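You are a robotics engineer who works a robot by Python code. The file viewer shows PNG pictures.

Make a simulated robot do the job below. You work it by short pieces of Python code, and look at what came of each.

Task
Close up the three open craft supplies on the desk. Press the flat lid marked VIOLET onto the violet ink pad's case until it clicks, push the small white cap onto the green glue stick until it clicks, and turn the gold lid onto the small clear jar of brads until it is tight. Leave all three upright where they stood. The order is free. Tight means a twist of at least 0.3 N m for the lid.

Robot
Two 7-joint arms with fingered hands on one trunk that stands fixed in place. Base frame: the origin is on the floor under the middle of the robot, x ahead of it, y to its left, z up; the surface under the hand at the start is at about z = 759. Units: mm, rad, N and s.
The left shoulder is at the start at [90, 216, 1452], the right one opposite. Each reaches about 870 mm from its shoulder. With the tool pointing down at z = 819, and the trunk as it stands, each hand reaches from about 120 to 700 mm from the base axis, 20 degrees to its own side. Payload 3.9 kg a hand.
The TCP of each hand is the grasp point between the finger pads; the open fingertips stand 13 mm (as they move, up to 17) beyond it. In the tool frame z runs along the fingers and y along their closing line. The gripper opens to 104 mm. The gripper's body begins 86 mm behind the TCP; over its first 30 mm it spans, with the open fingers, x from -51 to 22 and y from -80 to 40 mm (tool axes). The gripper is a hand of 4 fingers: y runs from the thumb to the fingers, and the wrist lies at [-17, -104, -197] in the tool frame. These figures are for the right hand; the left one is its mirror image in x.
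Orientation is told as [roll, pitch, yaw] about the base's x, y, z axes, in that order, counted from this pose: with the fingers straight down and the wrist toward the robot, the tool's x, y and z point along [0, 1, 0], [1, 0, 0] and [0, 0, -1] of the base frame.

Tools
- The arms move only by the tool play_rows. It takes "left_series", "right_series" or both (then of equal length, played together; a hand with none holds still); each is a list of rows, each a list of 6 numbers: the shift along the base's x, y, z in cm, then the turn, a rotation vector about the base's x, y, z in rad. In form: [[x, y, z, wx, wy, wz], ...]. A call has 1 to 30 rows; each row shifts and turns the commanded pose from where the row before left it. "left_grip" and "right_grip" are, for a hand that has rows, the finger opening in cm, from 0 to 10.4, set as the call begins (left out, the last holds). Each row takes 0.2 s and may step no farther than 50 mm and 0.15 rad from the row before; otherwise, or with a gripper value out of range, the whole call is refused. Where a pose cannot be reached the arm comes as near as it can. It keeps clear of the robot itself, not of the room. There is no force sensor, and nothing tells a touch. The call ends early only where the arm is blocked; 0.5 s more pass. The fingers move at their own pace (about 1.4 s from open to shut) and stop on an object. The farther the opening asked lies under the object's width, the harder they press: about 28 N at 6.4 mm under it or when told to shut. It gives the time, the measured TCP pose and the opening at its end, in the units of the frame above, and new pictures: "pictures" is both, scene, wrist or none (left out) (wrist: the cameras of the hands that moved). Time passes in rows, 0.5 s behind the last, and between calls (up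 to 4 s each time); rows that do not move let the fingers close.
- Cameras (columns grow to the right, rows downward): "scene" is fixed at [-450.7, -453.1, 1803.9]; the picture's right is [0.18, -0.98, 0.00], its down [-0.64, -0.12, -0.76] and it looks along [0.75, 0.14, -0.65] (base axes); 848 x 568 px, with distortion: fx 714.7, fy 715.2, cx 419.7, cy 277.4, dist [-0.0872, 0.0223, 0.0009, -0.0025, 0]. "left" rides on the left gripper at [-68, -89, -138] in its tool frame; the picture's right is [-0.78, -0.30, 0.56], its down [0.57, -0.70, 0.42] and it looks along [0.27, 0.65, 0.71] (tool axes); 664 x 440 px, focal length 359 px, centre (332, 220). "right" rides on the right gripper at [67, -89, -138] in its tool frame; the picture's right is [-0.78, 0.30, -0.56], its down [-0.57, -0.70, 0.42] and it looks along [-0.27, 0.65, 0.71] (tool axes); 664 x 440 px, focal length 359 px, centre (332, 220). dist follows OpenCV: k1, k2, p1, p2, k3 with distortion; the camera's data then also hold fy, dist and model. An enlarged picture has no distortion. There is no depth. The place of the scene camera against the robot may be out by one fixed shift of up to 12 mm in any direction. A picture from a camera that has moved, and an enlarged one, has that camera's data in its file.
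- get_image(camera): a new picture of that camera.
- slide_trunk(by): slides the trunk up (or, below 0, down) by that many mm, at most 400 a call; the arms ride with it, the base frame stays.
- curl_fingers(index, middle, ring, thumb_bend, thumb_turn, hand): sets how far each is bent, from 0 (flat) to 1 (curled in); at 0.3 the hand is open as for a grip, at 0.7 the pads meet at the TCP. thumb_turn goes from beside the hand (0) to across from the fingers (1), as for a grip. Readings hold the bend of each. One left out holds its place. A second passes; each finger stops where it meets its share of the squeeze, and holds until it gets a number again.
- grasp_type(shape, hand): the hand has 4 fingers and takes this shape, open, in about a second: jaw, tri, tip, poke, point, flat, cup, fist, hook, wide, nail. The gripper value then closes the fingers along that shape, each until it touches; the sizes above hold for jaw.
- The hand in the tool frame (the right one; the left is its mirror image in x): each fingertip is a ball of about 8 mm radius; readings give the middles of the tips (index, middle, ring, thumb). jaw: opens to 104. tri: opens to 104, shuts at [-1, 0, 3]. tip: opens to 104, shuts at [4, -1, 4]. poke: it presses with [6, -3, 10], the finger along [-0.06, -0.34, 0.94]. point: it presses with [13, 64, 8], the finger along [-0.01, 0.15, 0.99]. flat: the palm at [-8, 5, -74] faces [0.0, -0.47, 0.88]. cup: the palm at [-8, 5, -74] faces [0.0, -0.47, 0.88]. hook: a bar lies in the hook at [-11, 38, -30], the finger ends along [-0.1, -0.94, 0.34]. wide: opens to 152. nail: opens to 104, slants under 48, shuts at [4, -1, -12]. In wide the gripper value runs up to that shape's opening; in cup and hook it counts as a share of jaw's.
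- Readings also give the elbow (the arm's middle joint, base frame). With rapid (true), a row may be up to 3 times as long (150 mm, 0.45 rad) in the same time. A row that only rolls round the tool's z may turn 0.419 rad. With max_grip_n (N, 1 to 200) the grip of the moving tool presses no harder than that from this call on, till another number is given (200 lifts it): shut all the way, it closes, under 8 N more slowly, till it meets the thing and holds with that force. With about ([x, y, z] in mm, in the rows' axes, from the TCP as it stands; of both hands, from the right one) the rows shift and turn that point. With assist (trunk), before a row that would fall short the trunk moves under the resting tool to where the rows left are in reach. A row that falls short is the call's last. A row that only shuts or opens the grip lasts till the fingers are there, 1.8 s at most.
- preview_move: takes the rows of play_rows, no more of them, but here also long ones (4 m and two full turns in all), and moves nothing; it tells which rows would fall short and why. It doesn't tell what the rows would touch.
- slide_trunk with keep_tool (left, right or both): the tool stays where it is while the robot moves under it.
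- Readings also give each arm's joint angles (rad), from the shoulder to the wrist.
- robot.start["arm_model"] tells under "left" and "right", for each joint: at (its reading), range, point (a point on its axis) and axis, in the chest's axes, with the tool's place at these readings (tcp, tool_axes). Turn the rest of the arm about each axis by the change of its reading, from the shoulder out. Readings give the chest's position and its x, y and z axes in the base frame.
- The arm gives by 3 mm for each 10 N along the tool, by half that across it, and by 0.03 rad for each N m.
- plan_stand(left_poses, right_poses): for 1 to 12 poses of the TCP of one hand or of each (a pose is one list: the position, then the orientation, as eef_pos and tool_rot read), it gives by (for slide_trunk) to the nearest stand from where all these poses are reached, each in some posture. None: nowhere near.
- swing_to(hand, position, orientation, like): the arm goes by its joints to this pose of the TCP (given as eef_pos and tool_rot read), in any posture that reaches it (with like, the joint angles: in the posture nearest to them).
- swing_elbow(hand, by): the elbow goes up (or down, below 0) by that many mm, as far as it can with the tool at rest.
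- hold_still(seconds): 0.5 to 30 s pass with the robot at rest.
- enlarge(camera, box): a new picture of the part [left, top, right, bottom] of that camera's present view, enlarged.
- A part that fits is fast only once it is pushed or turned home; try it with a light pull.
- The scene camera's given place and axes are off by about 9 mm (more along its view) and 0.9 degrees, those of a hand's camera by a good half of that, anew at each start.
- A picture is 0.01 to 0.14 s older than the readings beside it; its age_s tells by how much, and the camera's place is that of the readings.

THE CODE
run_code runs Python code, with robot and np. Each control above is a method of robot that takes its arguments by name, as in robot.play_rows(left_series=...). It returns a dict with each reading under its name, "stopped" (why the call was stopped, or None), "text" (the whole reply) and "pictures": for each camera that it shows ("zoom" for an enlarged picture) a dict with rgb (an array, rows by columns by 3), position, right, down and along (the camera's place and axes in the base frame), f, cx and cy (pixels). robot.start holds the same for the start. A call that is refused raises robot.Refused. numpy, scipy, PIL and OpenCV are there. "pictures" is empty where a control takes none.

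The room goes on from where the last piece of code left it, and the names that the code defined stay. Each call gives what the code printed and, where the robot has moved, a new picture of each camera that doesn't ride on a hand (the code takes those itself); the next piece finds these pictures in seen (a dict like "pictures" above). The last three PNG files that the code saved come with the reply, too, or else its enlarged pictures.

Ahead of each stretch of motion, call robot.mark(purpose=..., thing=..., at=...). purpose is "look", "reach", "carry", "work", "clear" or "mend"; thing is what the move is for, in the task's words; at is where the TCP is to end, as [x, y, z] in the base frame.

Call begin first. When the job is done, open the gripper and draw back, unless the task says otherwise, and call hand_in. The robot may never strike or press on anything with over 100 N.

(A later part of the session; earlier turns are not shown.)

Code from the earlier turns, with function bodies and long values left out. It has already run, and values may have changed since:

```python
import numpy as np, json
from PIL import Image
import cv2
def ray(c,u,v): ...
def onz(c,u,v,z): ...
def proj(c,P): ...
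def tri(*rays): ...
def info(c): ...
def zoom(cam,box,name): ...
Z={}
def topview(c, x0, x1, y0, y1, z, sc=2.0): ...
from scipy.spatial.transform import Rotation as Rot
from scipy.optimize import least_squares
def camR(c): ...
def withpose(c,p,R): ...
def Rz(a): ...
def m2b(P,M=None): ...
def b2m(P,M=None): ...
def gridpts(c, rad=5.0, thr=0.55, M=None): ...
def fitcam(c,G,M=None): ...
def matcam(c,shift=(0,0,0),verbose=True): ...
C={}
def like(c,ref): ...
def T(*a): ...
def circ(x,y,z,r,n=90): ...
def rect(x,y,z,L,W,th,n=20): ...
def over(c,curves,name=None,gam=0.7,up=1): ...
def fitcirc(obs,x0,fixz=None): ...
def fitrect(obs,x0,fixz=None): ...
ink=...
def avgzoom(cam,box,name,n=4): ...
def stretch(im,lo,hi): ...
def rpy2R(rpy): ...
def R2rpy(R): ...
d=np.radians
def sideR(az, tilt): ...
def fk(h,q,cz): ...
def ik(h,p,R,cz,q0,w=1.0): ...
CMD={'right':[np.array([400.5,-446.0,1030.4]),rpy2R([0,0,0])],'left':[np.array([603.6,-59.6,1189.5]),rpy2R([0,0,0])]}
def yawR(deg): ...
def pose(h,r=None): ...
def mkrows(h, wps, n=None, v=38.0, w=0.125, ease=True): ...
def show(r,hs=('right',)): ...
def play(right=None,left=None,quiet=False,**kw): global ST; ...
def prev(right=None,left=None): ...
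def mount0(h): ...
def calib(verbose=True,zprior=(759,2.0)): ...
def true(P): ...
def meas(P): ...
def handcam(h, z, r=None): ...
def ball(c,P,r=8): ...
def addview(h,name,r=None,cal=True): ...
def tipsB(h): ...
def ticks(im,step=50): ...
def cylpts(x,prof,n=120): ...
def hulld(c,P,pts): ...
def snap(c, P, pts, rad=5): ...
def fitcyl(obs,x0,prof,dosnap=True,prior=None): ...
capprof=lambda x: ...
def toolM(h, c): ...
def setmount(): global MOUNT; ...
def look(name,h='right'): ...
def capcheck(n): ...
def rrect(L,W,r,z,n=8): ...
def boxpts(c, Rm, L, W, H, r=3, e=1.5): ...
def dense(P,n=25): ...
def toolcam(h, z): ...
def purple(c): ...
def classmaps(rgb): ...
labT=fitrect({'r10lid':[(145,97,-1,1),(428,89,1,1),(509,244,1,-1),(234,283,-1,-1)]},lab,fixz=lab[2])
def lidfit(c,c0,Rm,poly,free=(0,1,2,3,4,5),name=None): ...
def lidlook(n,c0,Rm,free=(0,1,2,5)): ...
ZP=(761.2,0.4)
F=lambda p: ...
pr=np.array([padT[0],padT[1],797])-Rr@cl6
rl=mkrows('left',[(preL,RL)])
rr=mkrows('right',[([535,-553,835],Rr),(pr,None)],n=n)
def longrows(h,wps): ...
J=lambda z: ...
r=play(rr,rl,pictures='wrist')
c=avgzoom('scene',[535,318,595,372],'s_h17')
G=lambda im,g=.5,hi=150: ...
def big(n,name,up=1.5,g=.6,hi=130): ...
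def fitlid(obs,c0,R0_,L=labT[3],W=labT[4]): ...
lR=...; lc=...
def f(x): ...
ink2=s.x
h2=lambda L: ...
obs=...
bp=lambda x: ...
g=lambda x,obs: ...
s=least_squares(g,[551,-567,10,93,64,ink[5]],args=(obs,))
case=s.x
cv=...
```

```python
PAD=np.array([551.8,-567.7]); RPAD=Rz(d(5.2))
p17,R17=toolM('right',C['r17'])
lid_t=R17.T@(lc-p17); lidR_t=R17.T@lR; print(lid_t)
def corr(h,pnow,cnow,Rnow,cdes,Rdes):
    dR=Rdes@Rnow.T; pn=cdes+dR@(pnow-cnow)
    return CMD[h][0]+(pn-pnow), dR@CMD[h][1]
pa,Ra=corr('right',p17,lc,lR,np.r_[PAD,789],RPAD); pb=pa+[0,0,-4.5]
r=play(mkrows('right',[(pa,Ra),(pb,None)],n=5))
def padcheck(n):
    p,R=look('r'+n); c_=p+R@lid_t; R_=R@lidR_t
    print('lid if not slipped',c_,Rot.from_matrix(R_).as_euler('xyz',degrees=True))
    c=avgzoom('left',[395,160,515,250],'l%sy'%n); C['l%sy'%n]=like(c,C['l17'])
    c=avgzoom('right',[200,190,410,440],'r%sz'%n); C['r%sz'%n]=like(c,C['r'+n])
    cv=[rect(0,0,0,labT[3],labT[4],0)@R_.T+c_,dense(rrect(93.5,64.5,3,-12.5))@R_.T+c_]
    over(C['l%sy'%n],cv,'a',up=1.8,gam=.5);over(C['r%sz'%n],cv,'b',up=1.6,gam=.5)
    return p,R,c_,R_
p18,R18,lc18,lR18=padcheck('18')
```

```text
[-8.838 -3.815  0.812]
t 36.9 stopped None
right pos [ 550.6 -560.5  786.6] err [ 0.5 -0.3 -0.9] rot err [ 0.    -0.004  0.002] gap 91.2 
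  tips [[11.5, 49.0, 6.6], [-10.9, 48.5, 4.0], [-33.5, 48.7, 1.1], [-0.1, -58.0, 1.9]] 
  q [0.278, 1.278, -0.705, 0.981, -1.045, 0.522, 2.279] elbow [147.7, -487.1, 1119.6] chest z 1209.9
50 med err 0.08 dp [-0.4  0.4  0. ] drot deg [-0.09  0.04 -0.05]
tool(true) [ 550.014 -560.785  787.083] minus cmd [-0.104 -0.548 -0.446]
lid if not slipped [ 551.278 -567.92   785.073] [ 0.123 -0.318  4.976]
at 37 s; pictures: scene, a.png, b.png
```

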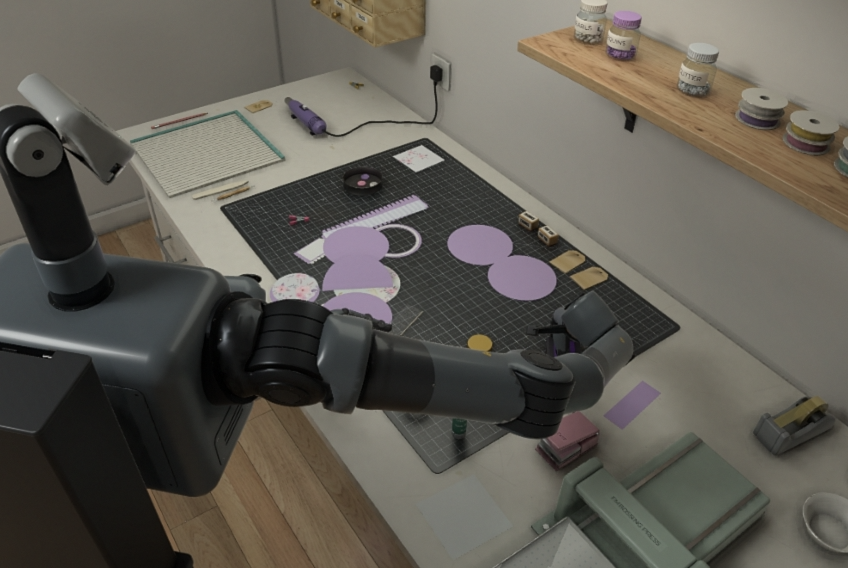

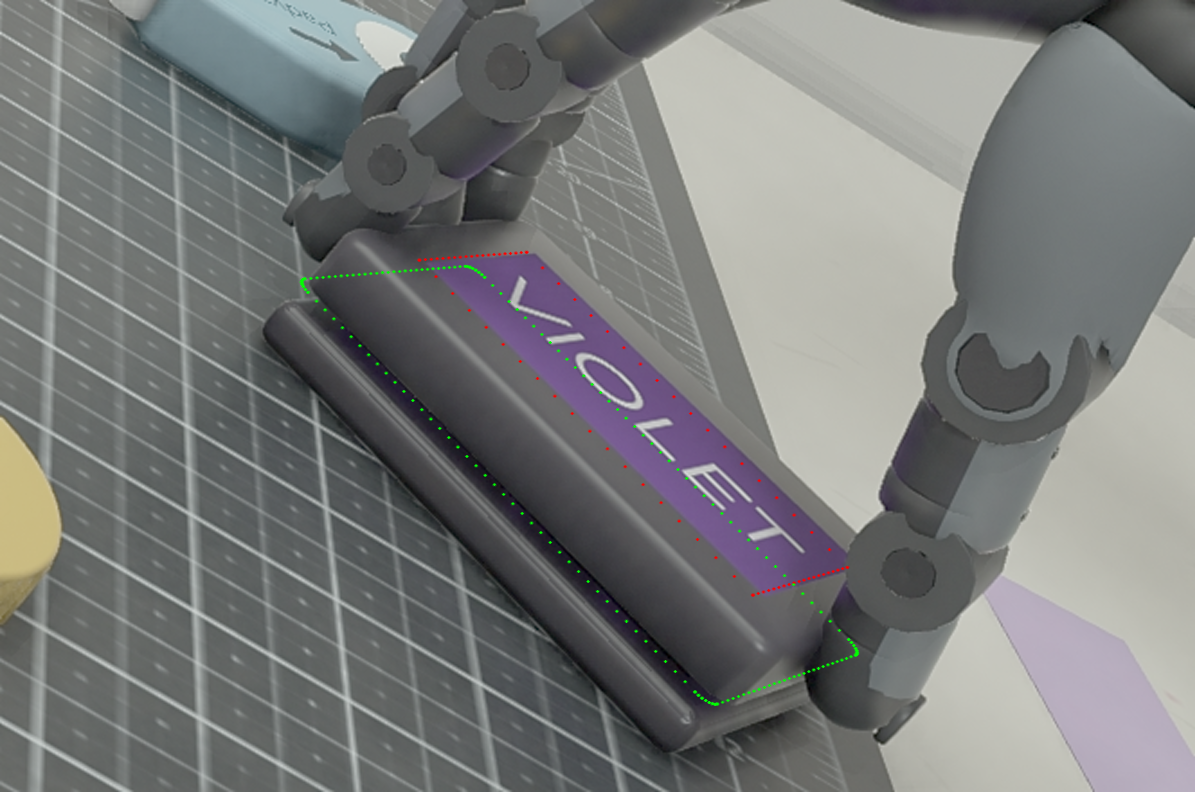

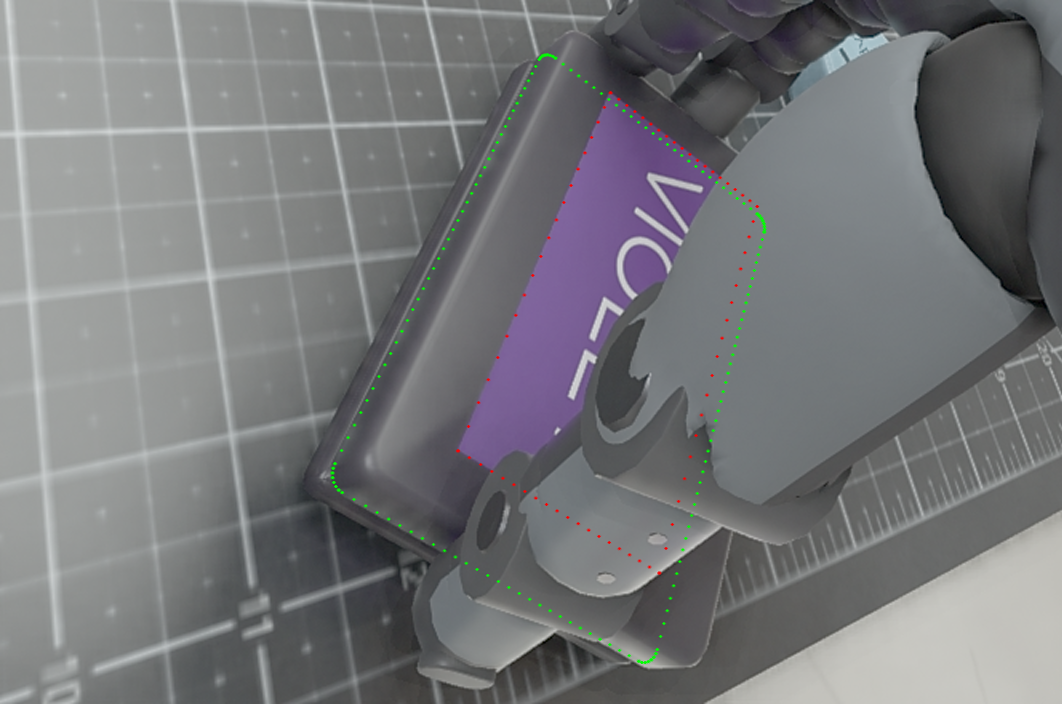

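```python
def padcheck(n):
    p,R=look('r'+n); c_=p+R@lid_t; R_=R@lidR_t
    print('lid if not slipped',c_,Rot.from_matrix(R_).as_euler('xyz',degrees=True))
    look('l'+n,'left')
    c=avgzoom('left',[395,160,515,250],'l%sy'%n); C['l%sy'%n]=like(c,C['l'+n])
    c=avgzoom('right',[200,190,410,440],'r%sz'%n); C['r%sz'%n]=like(c,C['r'+n])
    cv=[rect(0,0,0,labT[3],labT[4],0)@R_.T+c_,dense(rrect(case[3],case[4],3,0))[::2]@Rz(case[5]).T+[case[0],case[1],760.5]]
    over(C['l%sy'%n],cv,'a',up=1.8,gam=.5);over(C['r%sz'%n],cv,'b',up=1.6,gam=.5)
    return p,R,c_,R_
robot.mark(purpose='work',thing='flat lid marked VIOLET onto the ink pad case',at=(CMD['right'][0]+[0,0,-13]).round().tolist())
r=play([[0.04,0.02,-0.15,-0.002,0.004,0.003],[0,0,-0.2,0,0,0],[0,0,-0.2,0,0,0],[0,0,-0.15,0,0,0]])
p19,R19,lc19,lR19=padcheck('19')
```

```text
t 38.2 stopped None
right pos [ 551.7 -559.8  782.9] err [1.2 0.2 2.4] rot err [ 0.002 -0.006 -0.003] gap 91.1 
  tips [[11.5, 49.0, 6.6], [-10.9, 48.5, 4.0], [-33.5, 48.7, 1.1], [-1.2, -58.4, 1.8]] 
  q [0.29, 1.26, -0.712, 0.96, -1.049, 0.522, 2.272] elbow [146.2, -486.4, 1116.4] chest z 1210.2
47 med err 0.08 dp [-0.3 -0.4  2.2] drot deg [-0.01  0.1   0.08]
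tool(true) [ 551.556 -559.957  782.708] minus cmd [1.037 0.08  2.179]
lid if not slipped [ 552.812 -567.091  780.713] [ 0.079 -0.196  4.925]
35 med err 0.07 dp [ 0.2  1.2 -0. ] drot deg [-0.02 -0.02  0.11]
tool(true) [ 435.734 -208.704  837.498] minus cmd [ 0.858  2.475 -0.176]
at 38 s; pictures: scene, a.png, b.png
```

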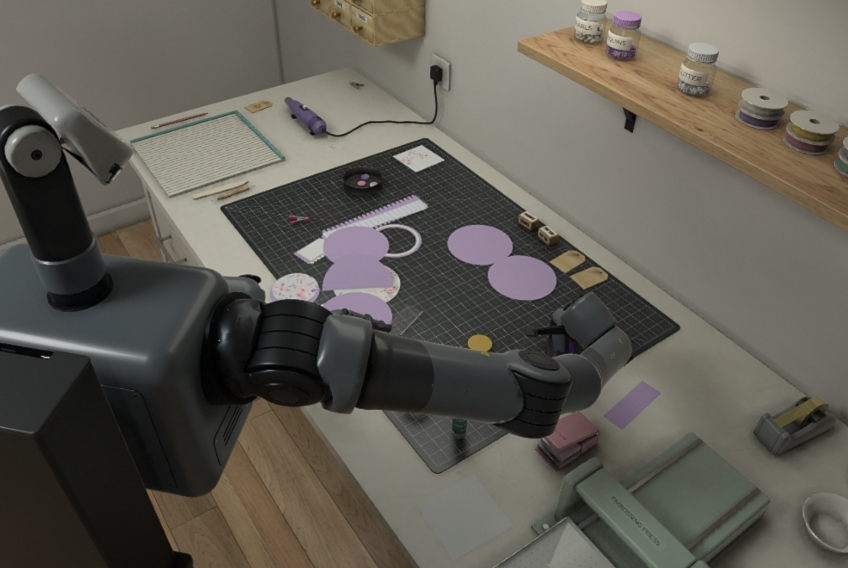

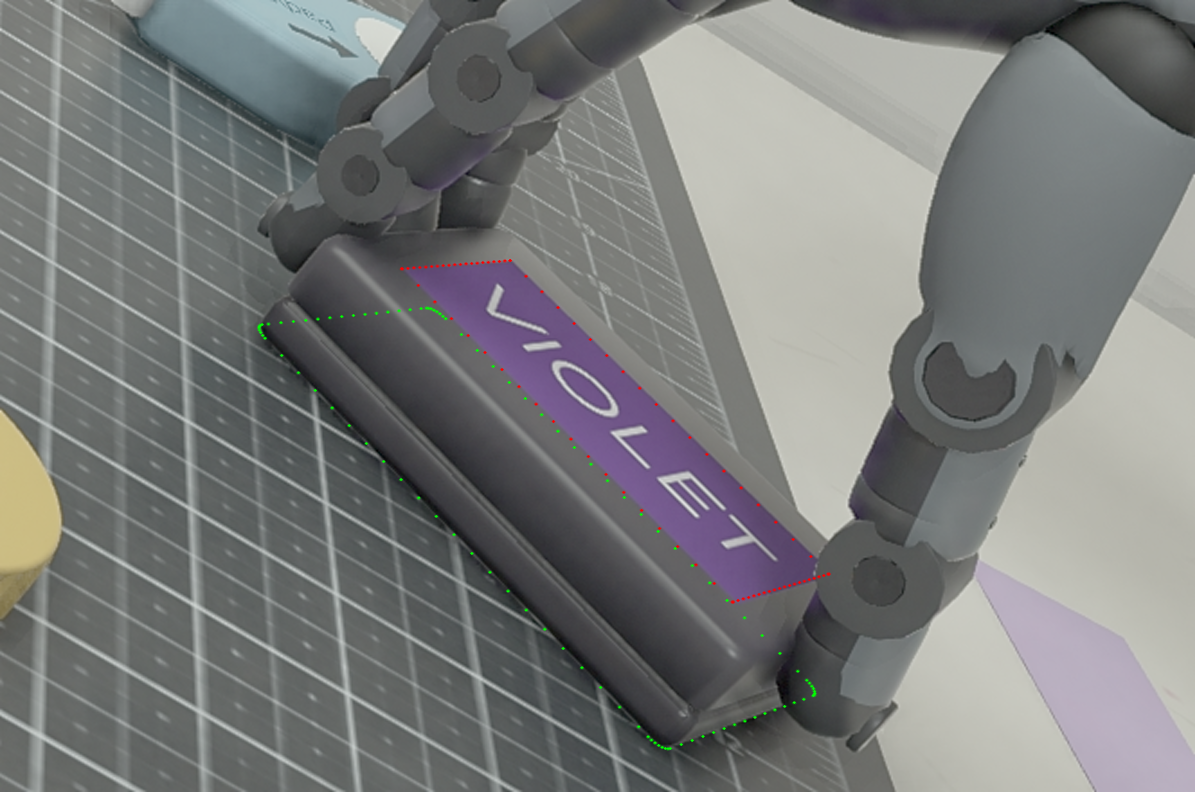

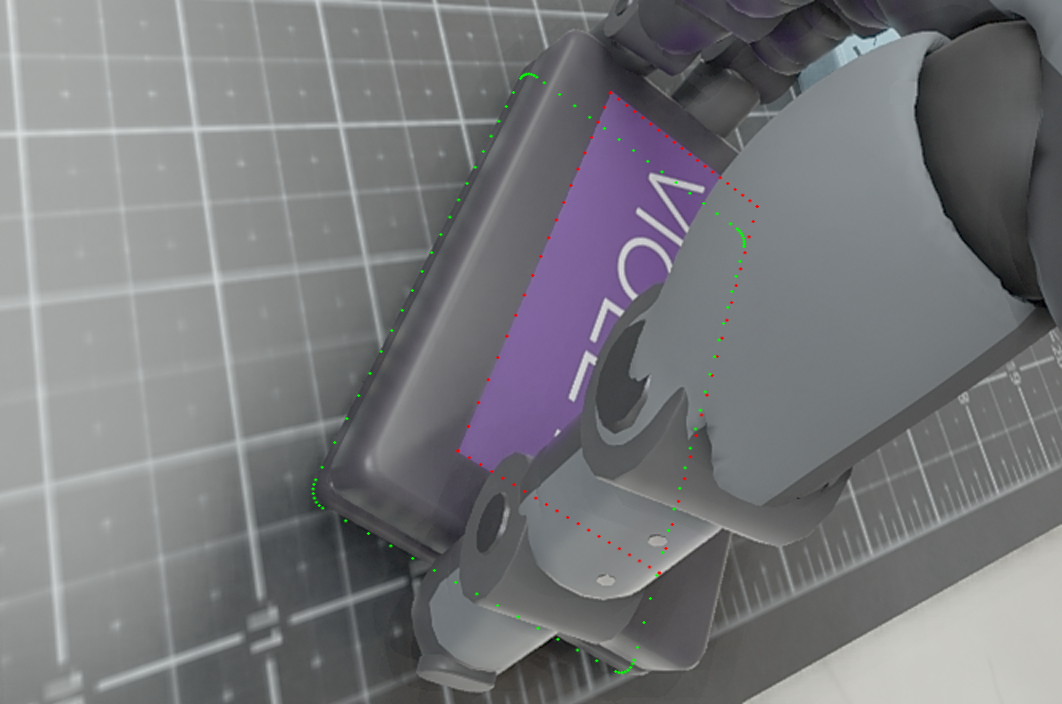

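```python
r=play([[-0.07,-0.04,-0.1,0,0,0],[0,0,-0.25,0,0,0],[0,0,-0.25,0,0,0],[0,0,-0.25,0,0,0]])
p20,R20,lc20,lR20=padcheck('20')
```

```text
t 39.5 stopped None
right pos [ 553.  -561.1  781.1] err [ 3.2 -0.7  9.1] rot err [-0.003 -0.01  -0.006] gap 90.5 
  tips [[11.5, 49.0, 6.6], [-11.1, 48.3, 3.6], [-33.5, 48.7, 1.1], [-0.7, -59.4, 2.1]] 
  q [0.288, 1.25, -0.709, 0.948, -1.044, 0.518, 2.258] elbow [150.9, -486.1, 1113.3] chest z 1210.0
47 med err 0.08 dp [0.6 0.9 0.6] drot deg [-0.03  0.04 -0.01]
tool(true) [ 551.591 -560.113  781.542] minus cmd [1.773 0.325 9.513]
lid if not slipped [ 552.841 -567.245  779.546] [-0.075 -0.568  4.866]
34 med err 0.08 dp [-0.2  0.4 -0.9] drot deg [ 0.01 -0.01  0.12]
tool(true) [ 434.952 -207.643  838.221] minus cmd [0.076 3.536 0.547]
at 39 s; pictures: scene, a.png, b.png
```

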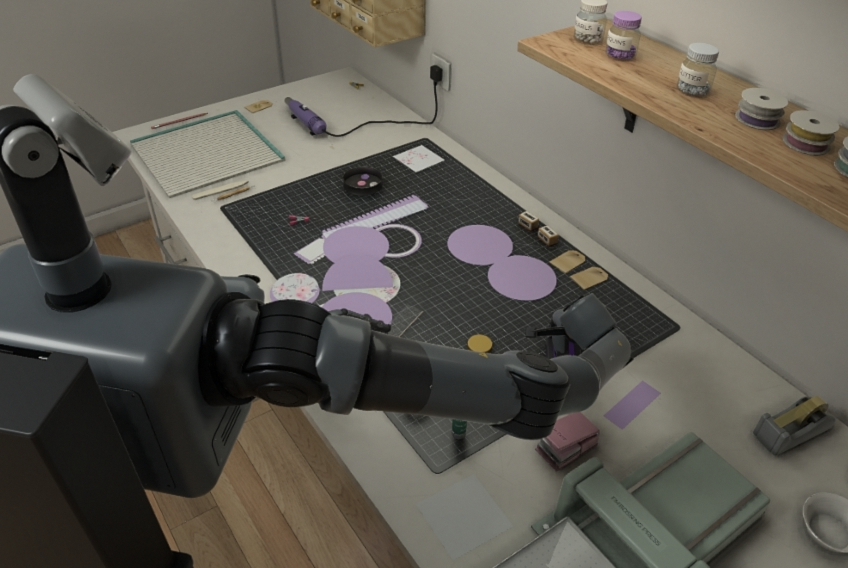

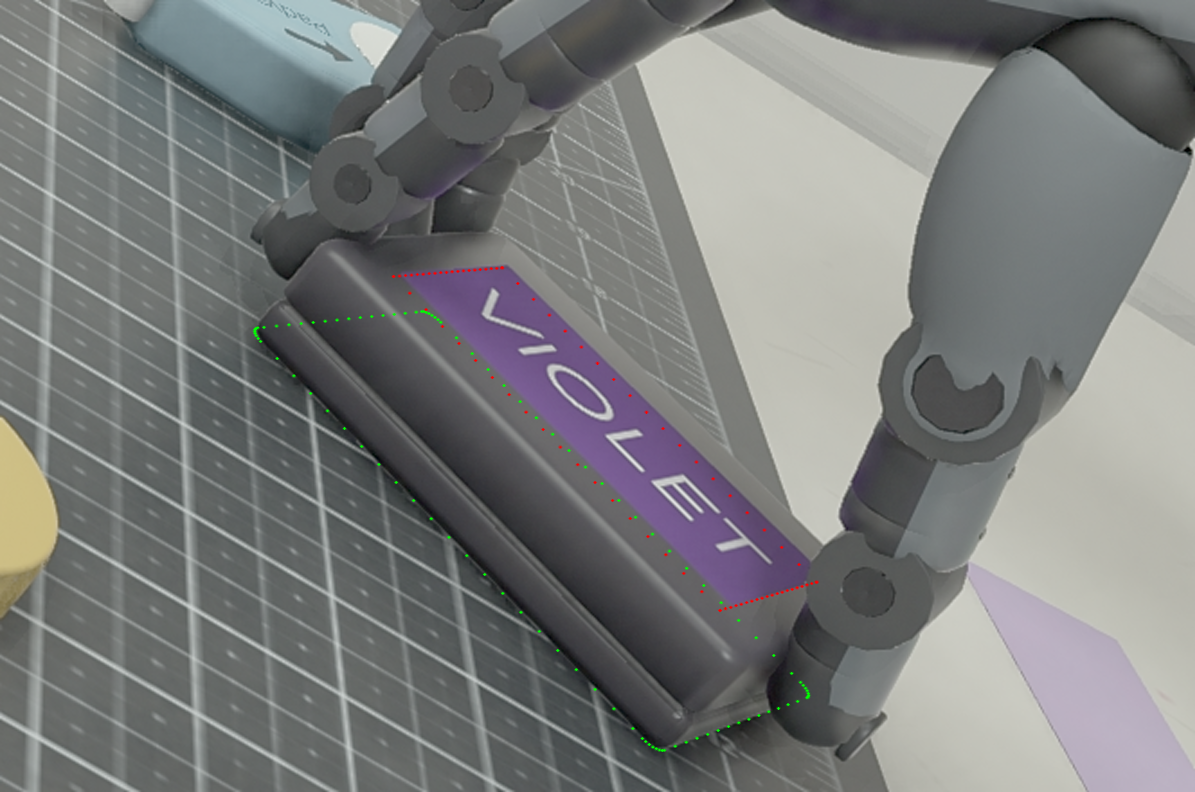

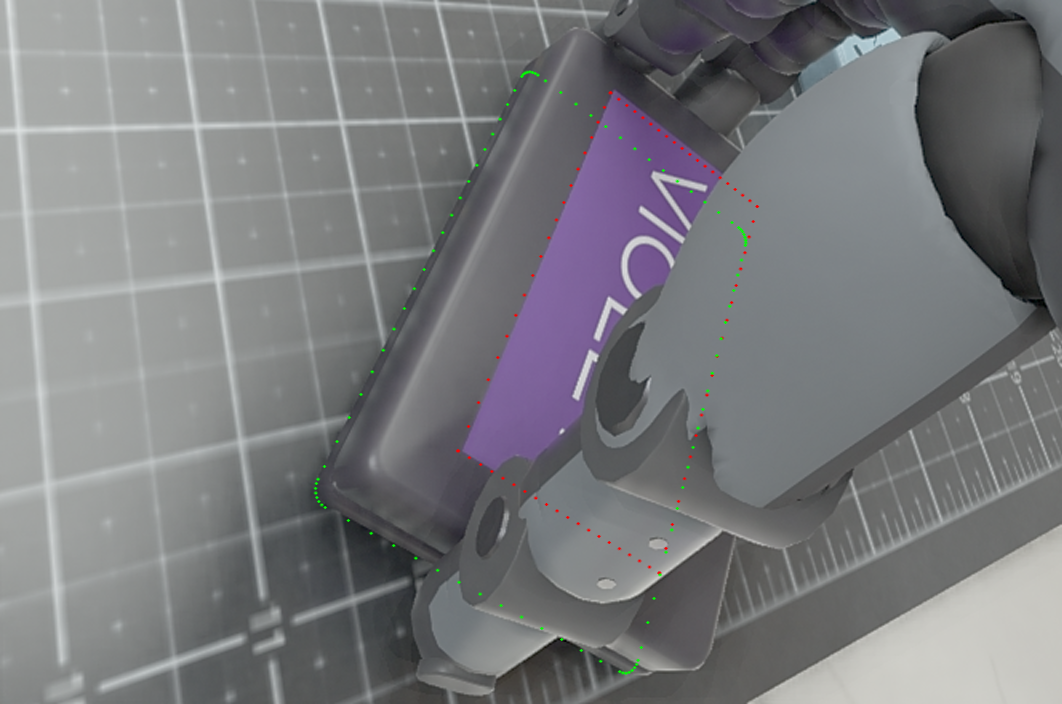

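```python
r=play([[0,0,0.45,0,0,0],[0,0,0.5,0,0,0],[0.04,0,0.3,0,0,0],[0.03,0,0.2,0,0,0]])
p21,R21,lc21,lR21=padcheck('21')
```

```text
t 40.8 stopped None
right pos [ 551.2 -561.1  786. ] err [ 0.7 -0.7 -0.5] rot err [ 0.     0.001 -0.003] gap 89.7 
  tips [[11.5, 49.0, 6.6], [-11.0, 49.0, 4.6], [-33.5, 48.7, 1.1], [-0.3, -58.1, 2.5]] 
  q [0.29, 1.278, -0.719, 0.977, -1.052, 0.525, 2.292] elbow [149.8, -489.4, 1123.7] chest z 1210.4
49 med err 0.09 dp [ 0.3 -0.3  0.5] drot deg [-0.01 -0.07  0.01]
tool(true) [ 550.237 -560.177  785.899] minus cmd [-0.281  0.26  -0.629]
lid if not slipped [ 551.491 -567.311  783.924] [0.105 0.163 4.936]
38 med err 0.07 dp [-0.6  0.5 -1. ] drot deg [ 0.01 -0.05  0.06]
tool(true) [ 436.229 -209.282  837.489] minus cmd [ 1.352  1.898 -0.185]
at 41 s; pictures: scene, a.png, b.png
```

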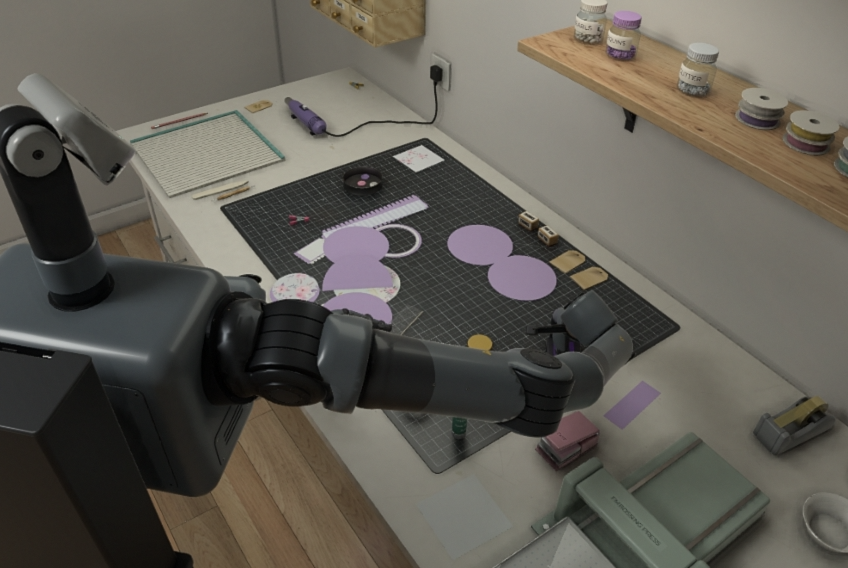

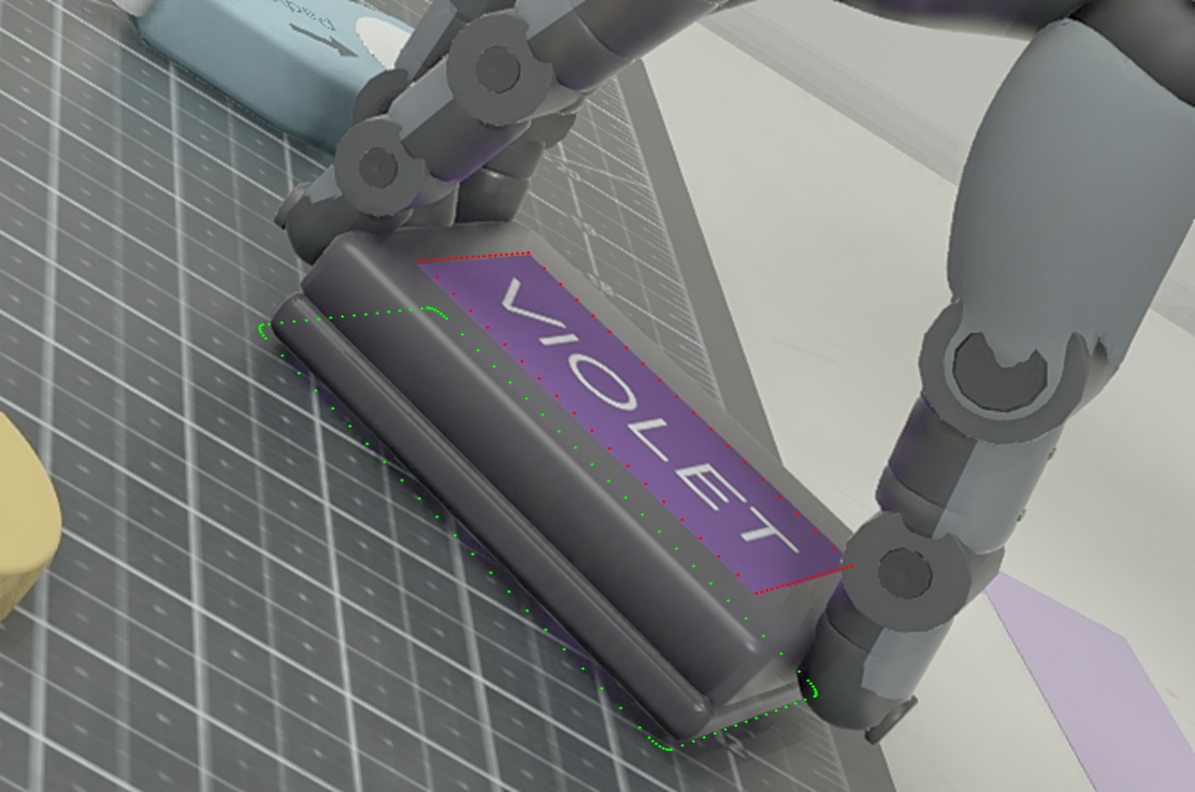

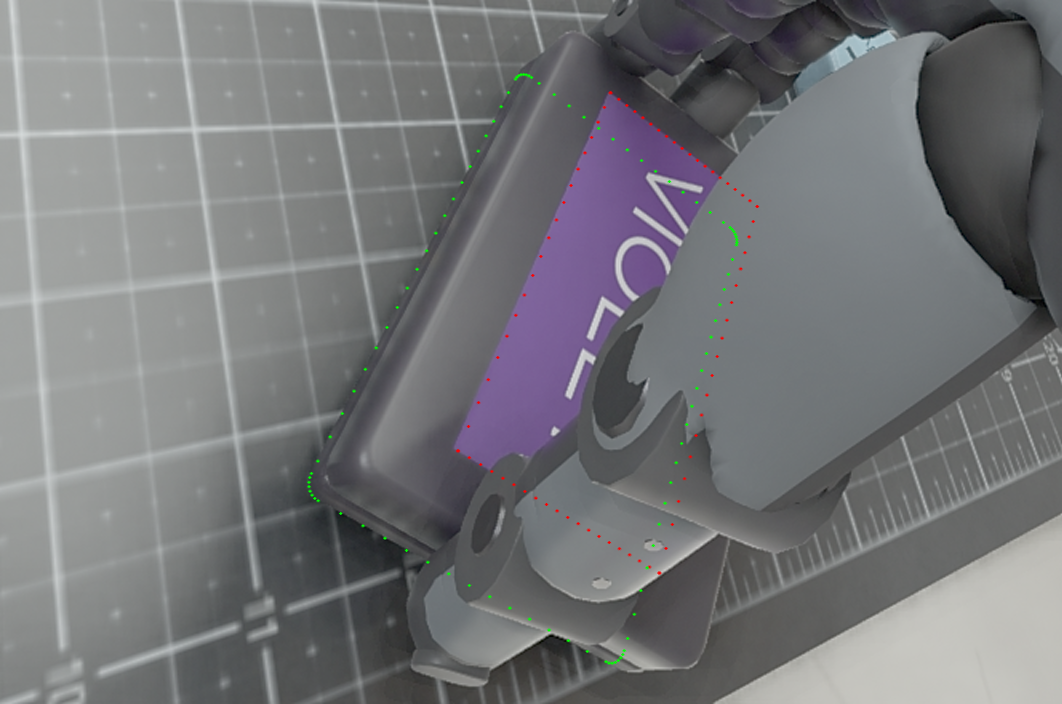

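```python
robot.mark(purpose='carry',thing='violet ink pad',at=(CMD['right'][0]+[0,0,-3]).round().tolist())
r=play([[0,0,-0.18,0,0,0],[0,0,-0.15,0,0,0]],quiet=True)
P0=CMD['right'][0].copy()
robot.mark(purpose='clear',thing='violet ink pad',at=(P0+[0,0,30]).round().tolist())
r=play([[0,0,0,0,0,0],[0,0,0,0,0,0],[0,0,0.3,0,0,0],[0,0,1.0,0,0,0],[0,0,1.7,0,0,0]],right_grip=10.4)
glT=true([562.3,-401.5,772.4]); Rg=yawR(55)
tg=glT-Rg@np.array([-0.5,0.5,0]); tg[2]=803
robot.mark(purpose='reach',thing='gold lid',at=[round(tg[0]),round(tg[1]),774])
r=play(mkrows('right',[([554,-480,822],yawR(30)),(tg,Rg)],v=34))
ST=robot.grasp_type(shape='tri',hand='right'); show(ST)
addview('right','r22',cal=False); look('l22','left')
Image.fromarray(G(Z['r22']['rgb'].astype(float),.7,200)).save('a.png')
c=avgzoom('left',[330,60,630,300],'l22y'); C['l22y']=like(c,C['l22']); big('l22y','b',2)
```

```text
t 44.0 stopped None
right pos [ 549.6 -559.2  812.3] err [-0.9  1.2 -0.9] rot err [-0.003  0.001 -0.005] gap 95.3 
  tips [[12.7, 58.1, 2.5], [-10.6, 58.5, 4.4], [-36.0, 59.1, 0.2], [0.3, -60.9, 1.8]] 
  q [0.291, 1.349, -0.723, 1.04, -1.058, 0.541, 2.349] elbow [145.5, -497.3, 1141.6] chest z 1210.4
t 46.2 stopped None
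right pos [ 558.8 -404.1  804.6] err [ 1.6 -0.4  1.6] rot err [-0.001 -0.005  0.   ] gap 95.3 
  tips [[11.1, 56.8, 2.3], [-10.6, 58.5, 4.4], [-36.0, 59.1, 0.2], [0.3, -60.9, 1.8]] 
  q [0.44, 1.155, -0.73, 1.038, -1.038, 0.963, 1.679] elbow [185.2, -471.5, 1106.1] chest z 1210.5
t 47.1 stopped None
right pos [ 558.6 -404.7  803.2] err [ 1.4 -1.   0.2] rot err [-0.    -0.002 -0.003] gap 95.2 
  tips [[11.1, 56.8, 2.3], [-10.6, 58.5, 4.4], [-29.8, -6.9, -50.8], [-0.8, -59.8, 1.1]] 
  q [0.436, 1.157, -0.728, 1.042, -1.037, 0.962, 1.681] elbow [183.2, -469.6, 1103.0] chest z 1210.4
63 med err 0.1 dp [ 0.2 -0.1 -1. ] drot deg [ 0.05 -0.05  0.08]
cam in tool [  67.565  -89.866 -139.325]
36 med err 0.07 dp [-0.5  0.7 -1. ] drot deg [ 0.   -0.05  0.06]
tool(true) [ 436.243 -209.078  837.246] minus cmd [ 1.367  2.101 -0.428]
at 51 s; pictures: scene, a.png, b.png
```

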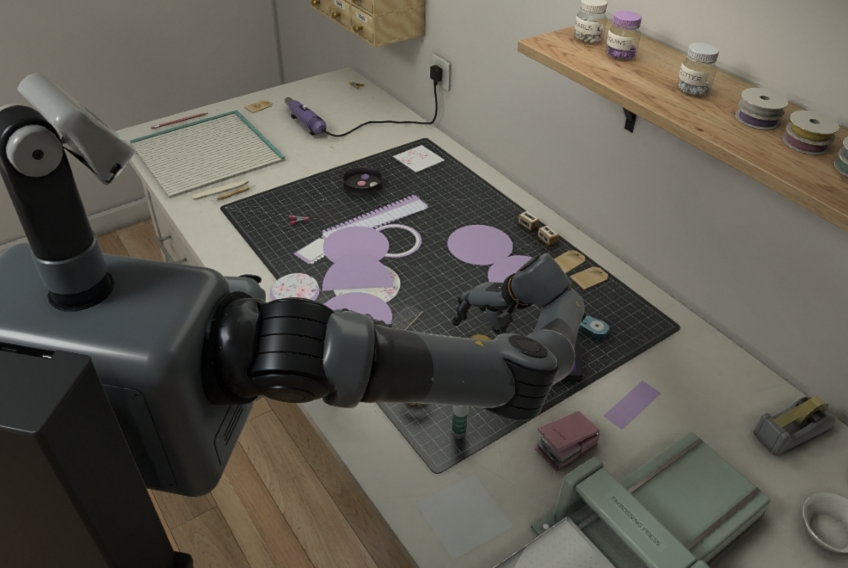

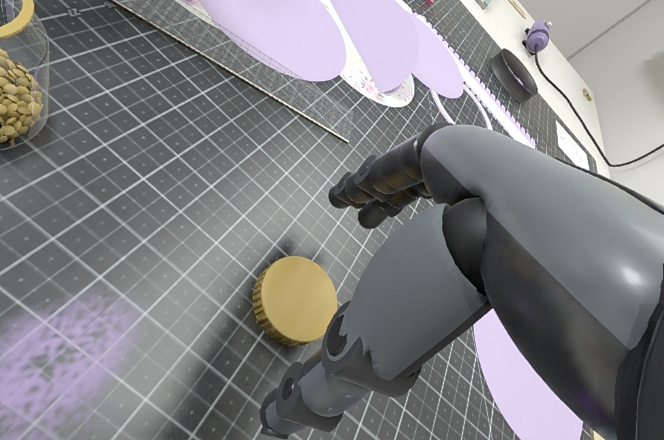

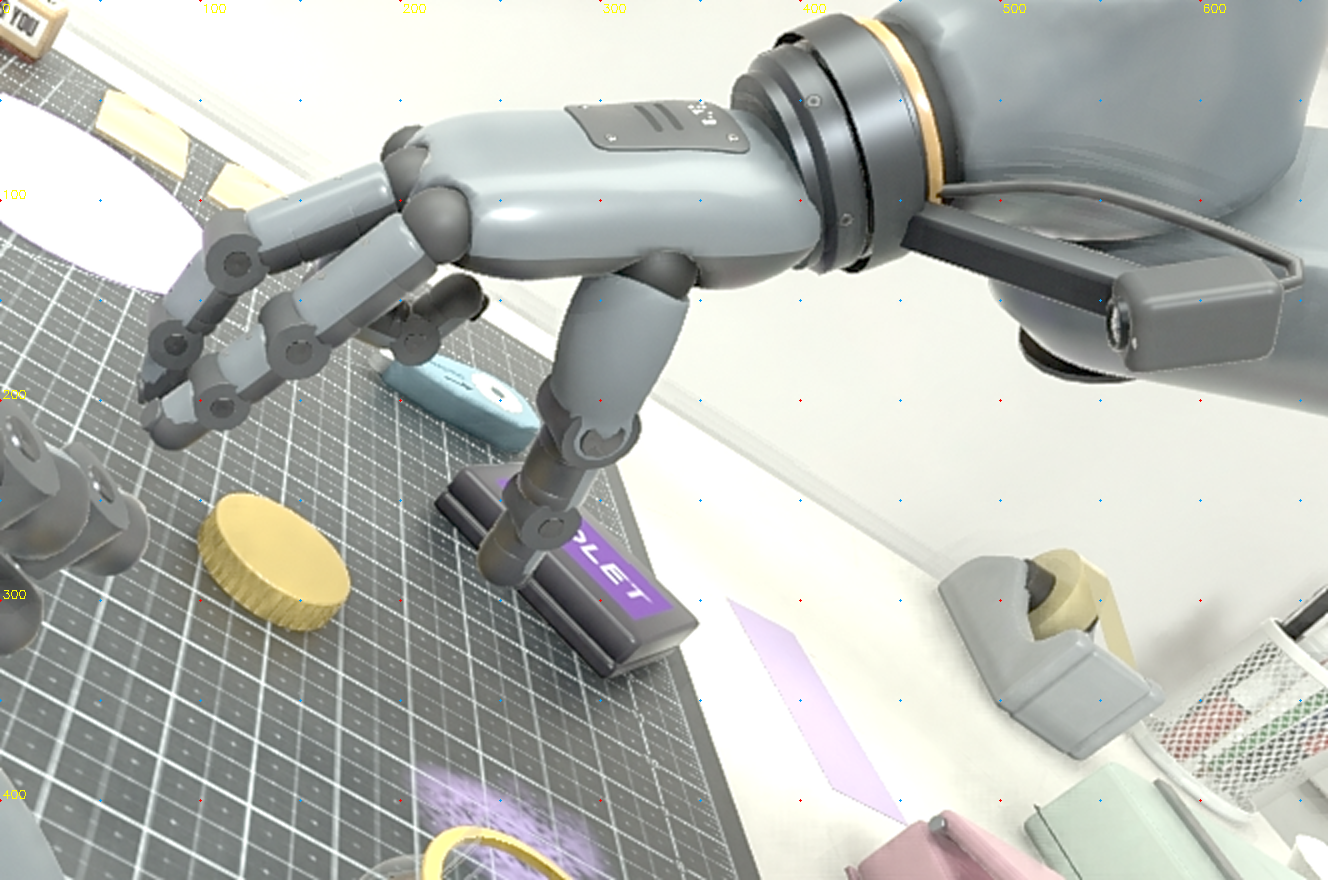

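```python
calib(False,ZP); setmount()
p22,R22=toolM('right',C['r22'])
def ontool(c,u,v,x,p,R):
    o,dd=ray(c,u,v); o=R.T@(o-p); dd=R.T@dd; return o+dd*(x-o[0])/dd[0]
for nm,u,v,x in [('idx tip',170,425,11),('idx DIP',222,407,20),('idx PIP',299,350,20),('idx MCP',438,220,10),('mid DIP',176,344,-2),('mid PIP',237,263,-2),('mid MCP',408,168,-11),('ring DIP',414,342,-22),('ring tip',462,298,-30),('ring lowest',340,300,-32),('th tip',503,560,0),('th IP',549,527,9),('th MCP',601,438,11),('th CMC',665,275,0),('palm side',600,220,22),('wrist ring',930,170,10),('cam',1200,310,67)]:
    print(nm,ontool(C['l22y'],u/2-.25,v/2-.25,x,p22,R22).round(0))
print(ST['right_bend'])
c=avgzoom('right',[230,230,370,370],'r22y'); C['r22y']=like(c,C['r22']); big('r22y','a',1.5,g=.8,hi=200)
c=avgzoom('left',[340,170,410,250],'l22g'); C['l22g']=like(c,C['l22']); big('l22g','b',1.5,g=.8,hi=200)
c=avgzoom('left',[350,265,490,410],'l22j'); C['l22j']=like(c,C['l22']); big('l22j','c',2,g=.9,hi=130)
```

```text
right [[  64.937  -91.824 -141.723]
 [  64.474  -91.017 -141.481]
 [  65.675  -91.812 -142.348]
 [  65.11   -93.464 -139.6  ]
 [  64.424  -92.829 -142.552]
 [  64.499  -92.773 -142.59 ]
 [  65.764  -93.586 -142.229]]
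left [[ -66.698  -87.086 -145.219]
 [ -65.861  -87.988 -145.051]]
idx tip [11. 58.  5.]
idx DIP [ 20.  51. -11.]
idx PIP [ 20.  43. -35.]
idx MCP [ 10.  29. -79.]
mid DIP [ -2.  65. -12.]
mid PIP [ -2.  63. -40.]
mid MCP [-11.  36. -81.]
ring DIP [-22.  -1. -38.]
ring tip [-30.  -9. -54.]
ring lowest [-32.  22. -35.]
th tip [  0. -60.   2.]
th IP [  9. -58. -19.]
th MCP [ 11. -50. -50.]
th CMC [  0. -38. -94.]
palm side [  22.   -1. -101.]
wrist ring [  10.  -69. -148.]
cam [  67. -104. -156.]
[0.31, 0.3, 0.93, 0.37, 0.97]
at 55 s; pictures: a.png, b.png, c.png
```

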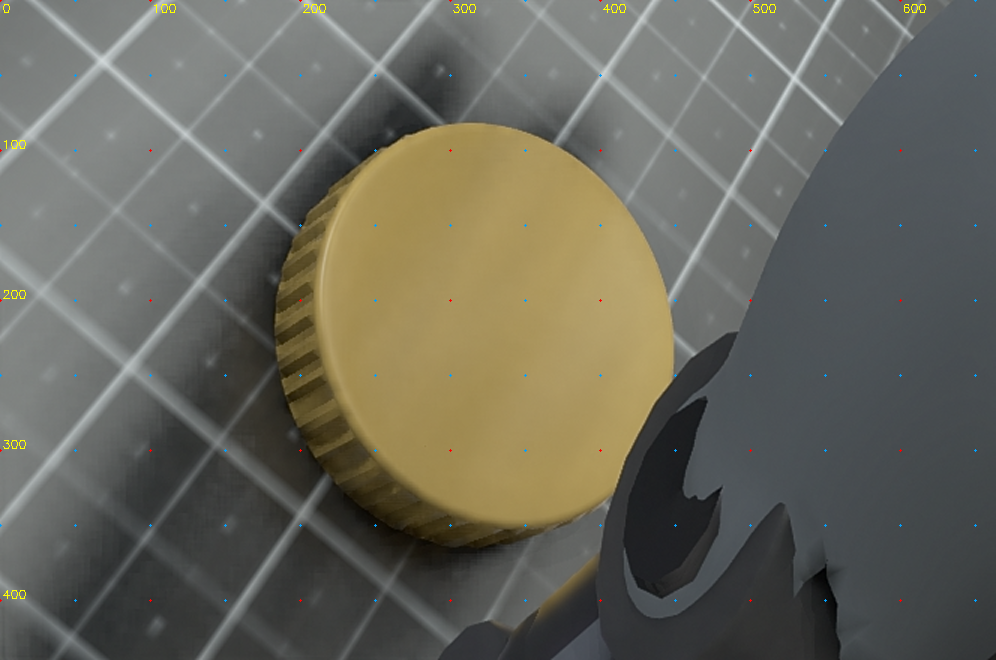

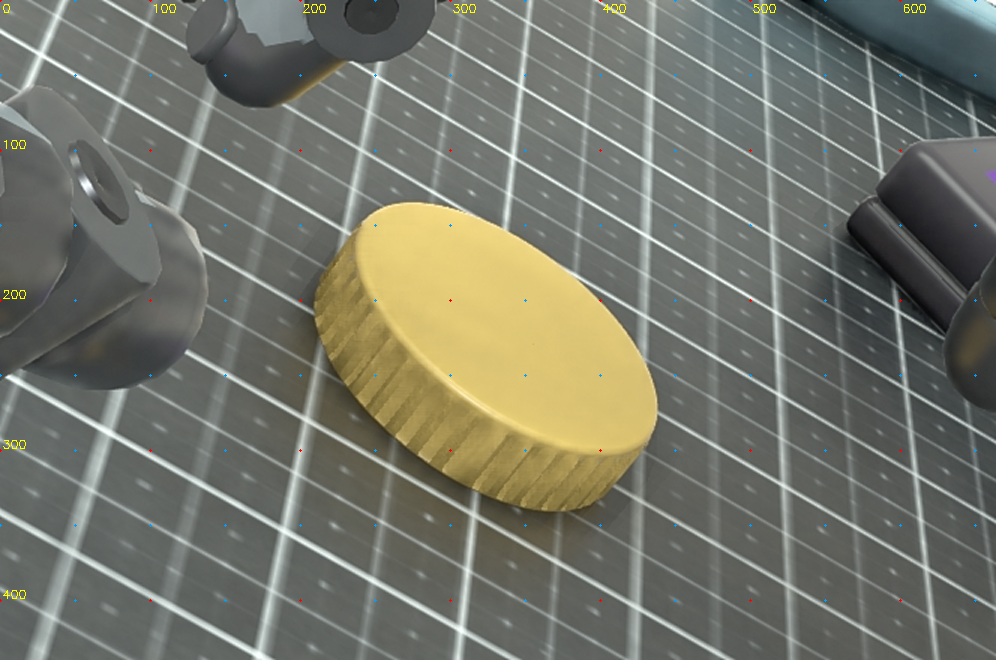

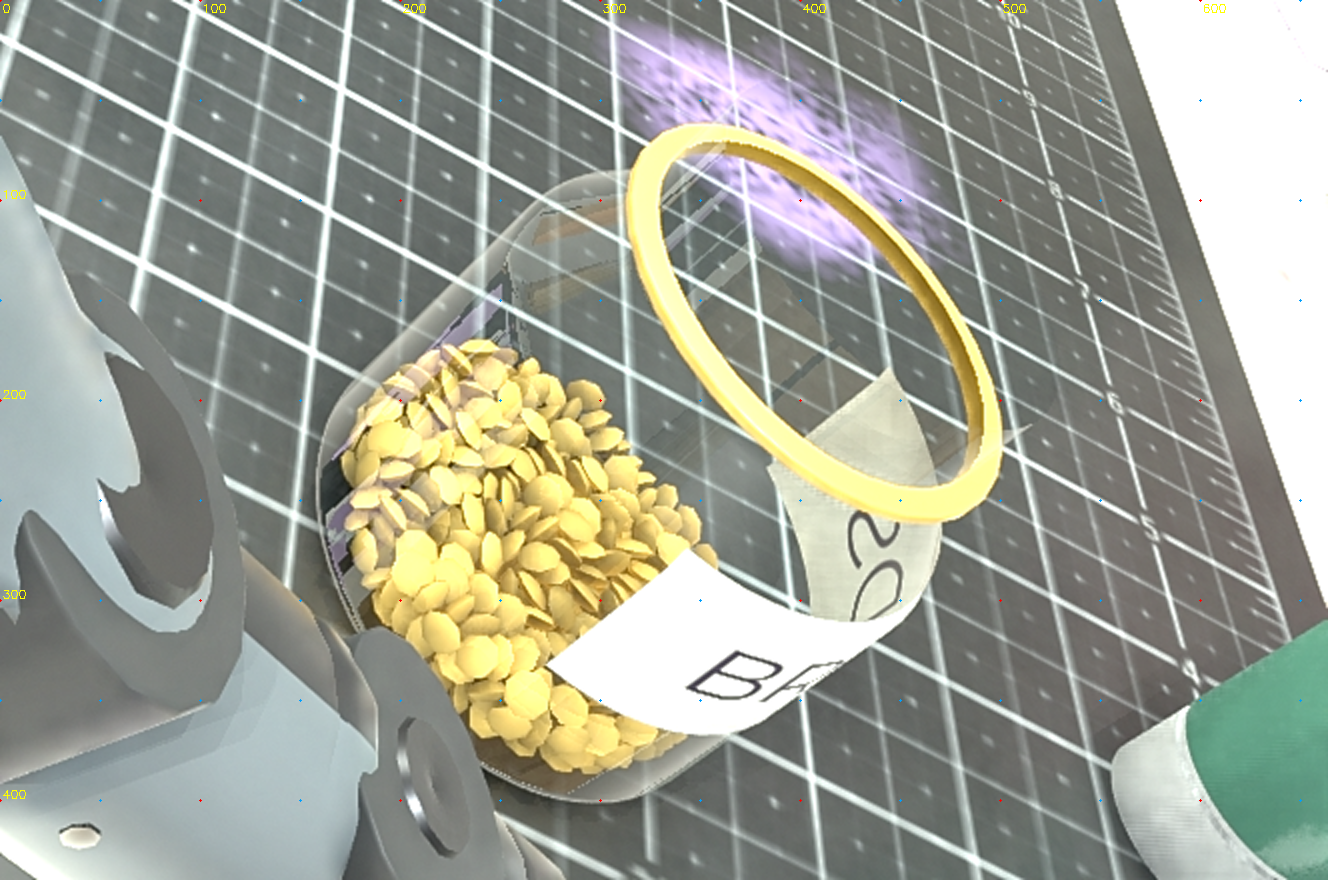

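```python
h15=lambda L:[((u+.5)/1.5-.5,(v+.5)/1.5-.5) for u,v in L]
glprof=lambda x:[(0,x[5]-.6),(0.6,x[5]),(x[6]-1,x[5]),(x[6]-.3,x[5]-.3),(x[6],x[5]-1)]
xg=fitcyl({'r22y':h15([(470,123),(560,146),(640,228),(673,330),(380,148),(310,212),(275,320),(305,450),(390,526),(470,547),(560,530)]),'l22g':h15([(410,202),(500,229),(600,300),(657,400),(620,479),(555,511),(450,477),(360,400),(314,305),(340,249)]),'s_gl':[(415,137),(300,170),(530,168),(597,275),(241,295),(435,445),(320,413),(550,408)]},[562,-401.5,760,0,0,24.7,12.4],glprof,prior=lambda x:[x[3]*100,x[4]*100])
xj=fitcyl({'l22j':h2([(710,124),(650,143),(627,205),(660,320),(740,430),(850,503),(930,522),(990,490),(1001,430),(950,300),(850,193),(770,140)]),'s_jar3':[(289,228),(545,225),(415,135),(330,163),(505,160),(418,334),(330,302),(510,300)],'r_jar3':[(79,220),(379,205),(235,95),(130,131),(330,123),(225,320)]},[415.2,-300.4,819,0,0,24.5,2.5],lambda x:[(0,x[5]-.4),(.4,x[5]),(x[6]-.4,x[5]),(x[6],x[5]-.4)],prior=lambda x:[x[3]*100,x[4]*100])
cv=[circ(xj[0],xj[1],z_,r_) for z_,r_ in[(764,28.3),(806,28.3),(811,27.3),(833,21.8),(xj[2]+xj[6],xj[5])]]
over(C['l22j'],cv,'a',up=1.6,gam=.8)
jarT=true([xj[0],xj[1],760]); glT=true(xg[:3]); print(jarT,glT)
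AZ=d(-105); RL=sideR(AZ,d(20)); hd=np.array([np.cos(AZ),np.sin(AZ),0])
gL=np.array([jarT[0],jarT[1],796.5])-3*hd+1.5*RL[:,1]
offL=np.array([1.3,2.0,-0.3])
rl=mkrows('left',[(gL-offL-30*hd+[0,0,6],RL),(gL-offL,None)],v=18); print(len(rl))
offR=true(p22)-CMD['right'][0]; print('offR',offR)
gR=glT-Rg@np.array([-0.5,-1.0,0]); gR[2]=glT[2]+12.6
rr=mkrows('right',[(gR-offR,Rg)],n=len(rl)); prev(rr,rl)
```

```text
[ 562.858 -401.344  760.015   -0.001    0.      24.589   12.114] tilt deg [-0.084  0.025] rms 0.317
[ 415.368 -299.89   819.914    0.001    0.001   24.475    0.63 ] tilt deg [0.063 0.041] rms 0.489
[ 410.881 -302.138  761.47 ] [ 558.464 -403.457  761.484]
8
offR [ 0.144 -1.269  0.72 ]
every row is in reach
left fingertips at the last pose, as now bent (base frame): [[468.0, -322.0, 807.0], [471.0, -315.0, 785.0], [474.0, -304.0, 764.0], [355.0, -285.0, 796.0]]
right fingertips at the last pose, as now bent (base frame): [[582.0, -348.0, 769.0], [602.0, -359.0, 768.0], [580.0, -424.0, 826.0], [525.0, -451.0, 771.0]]
at 57 s; pictures: scene, a.png
```

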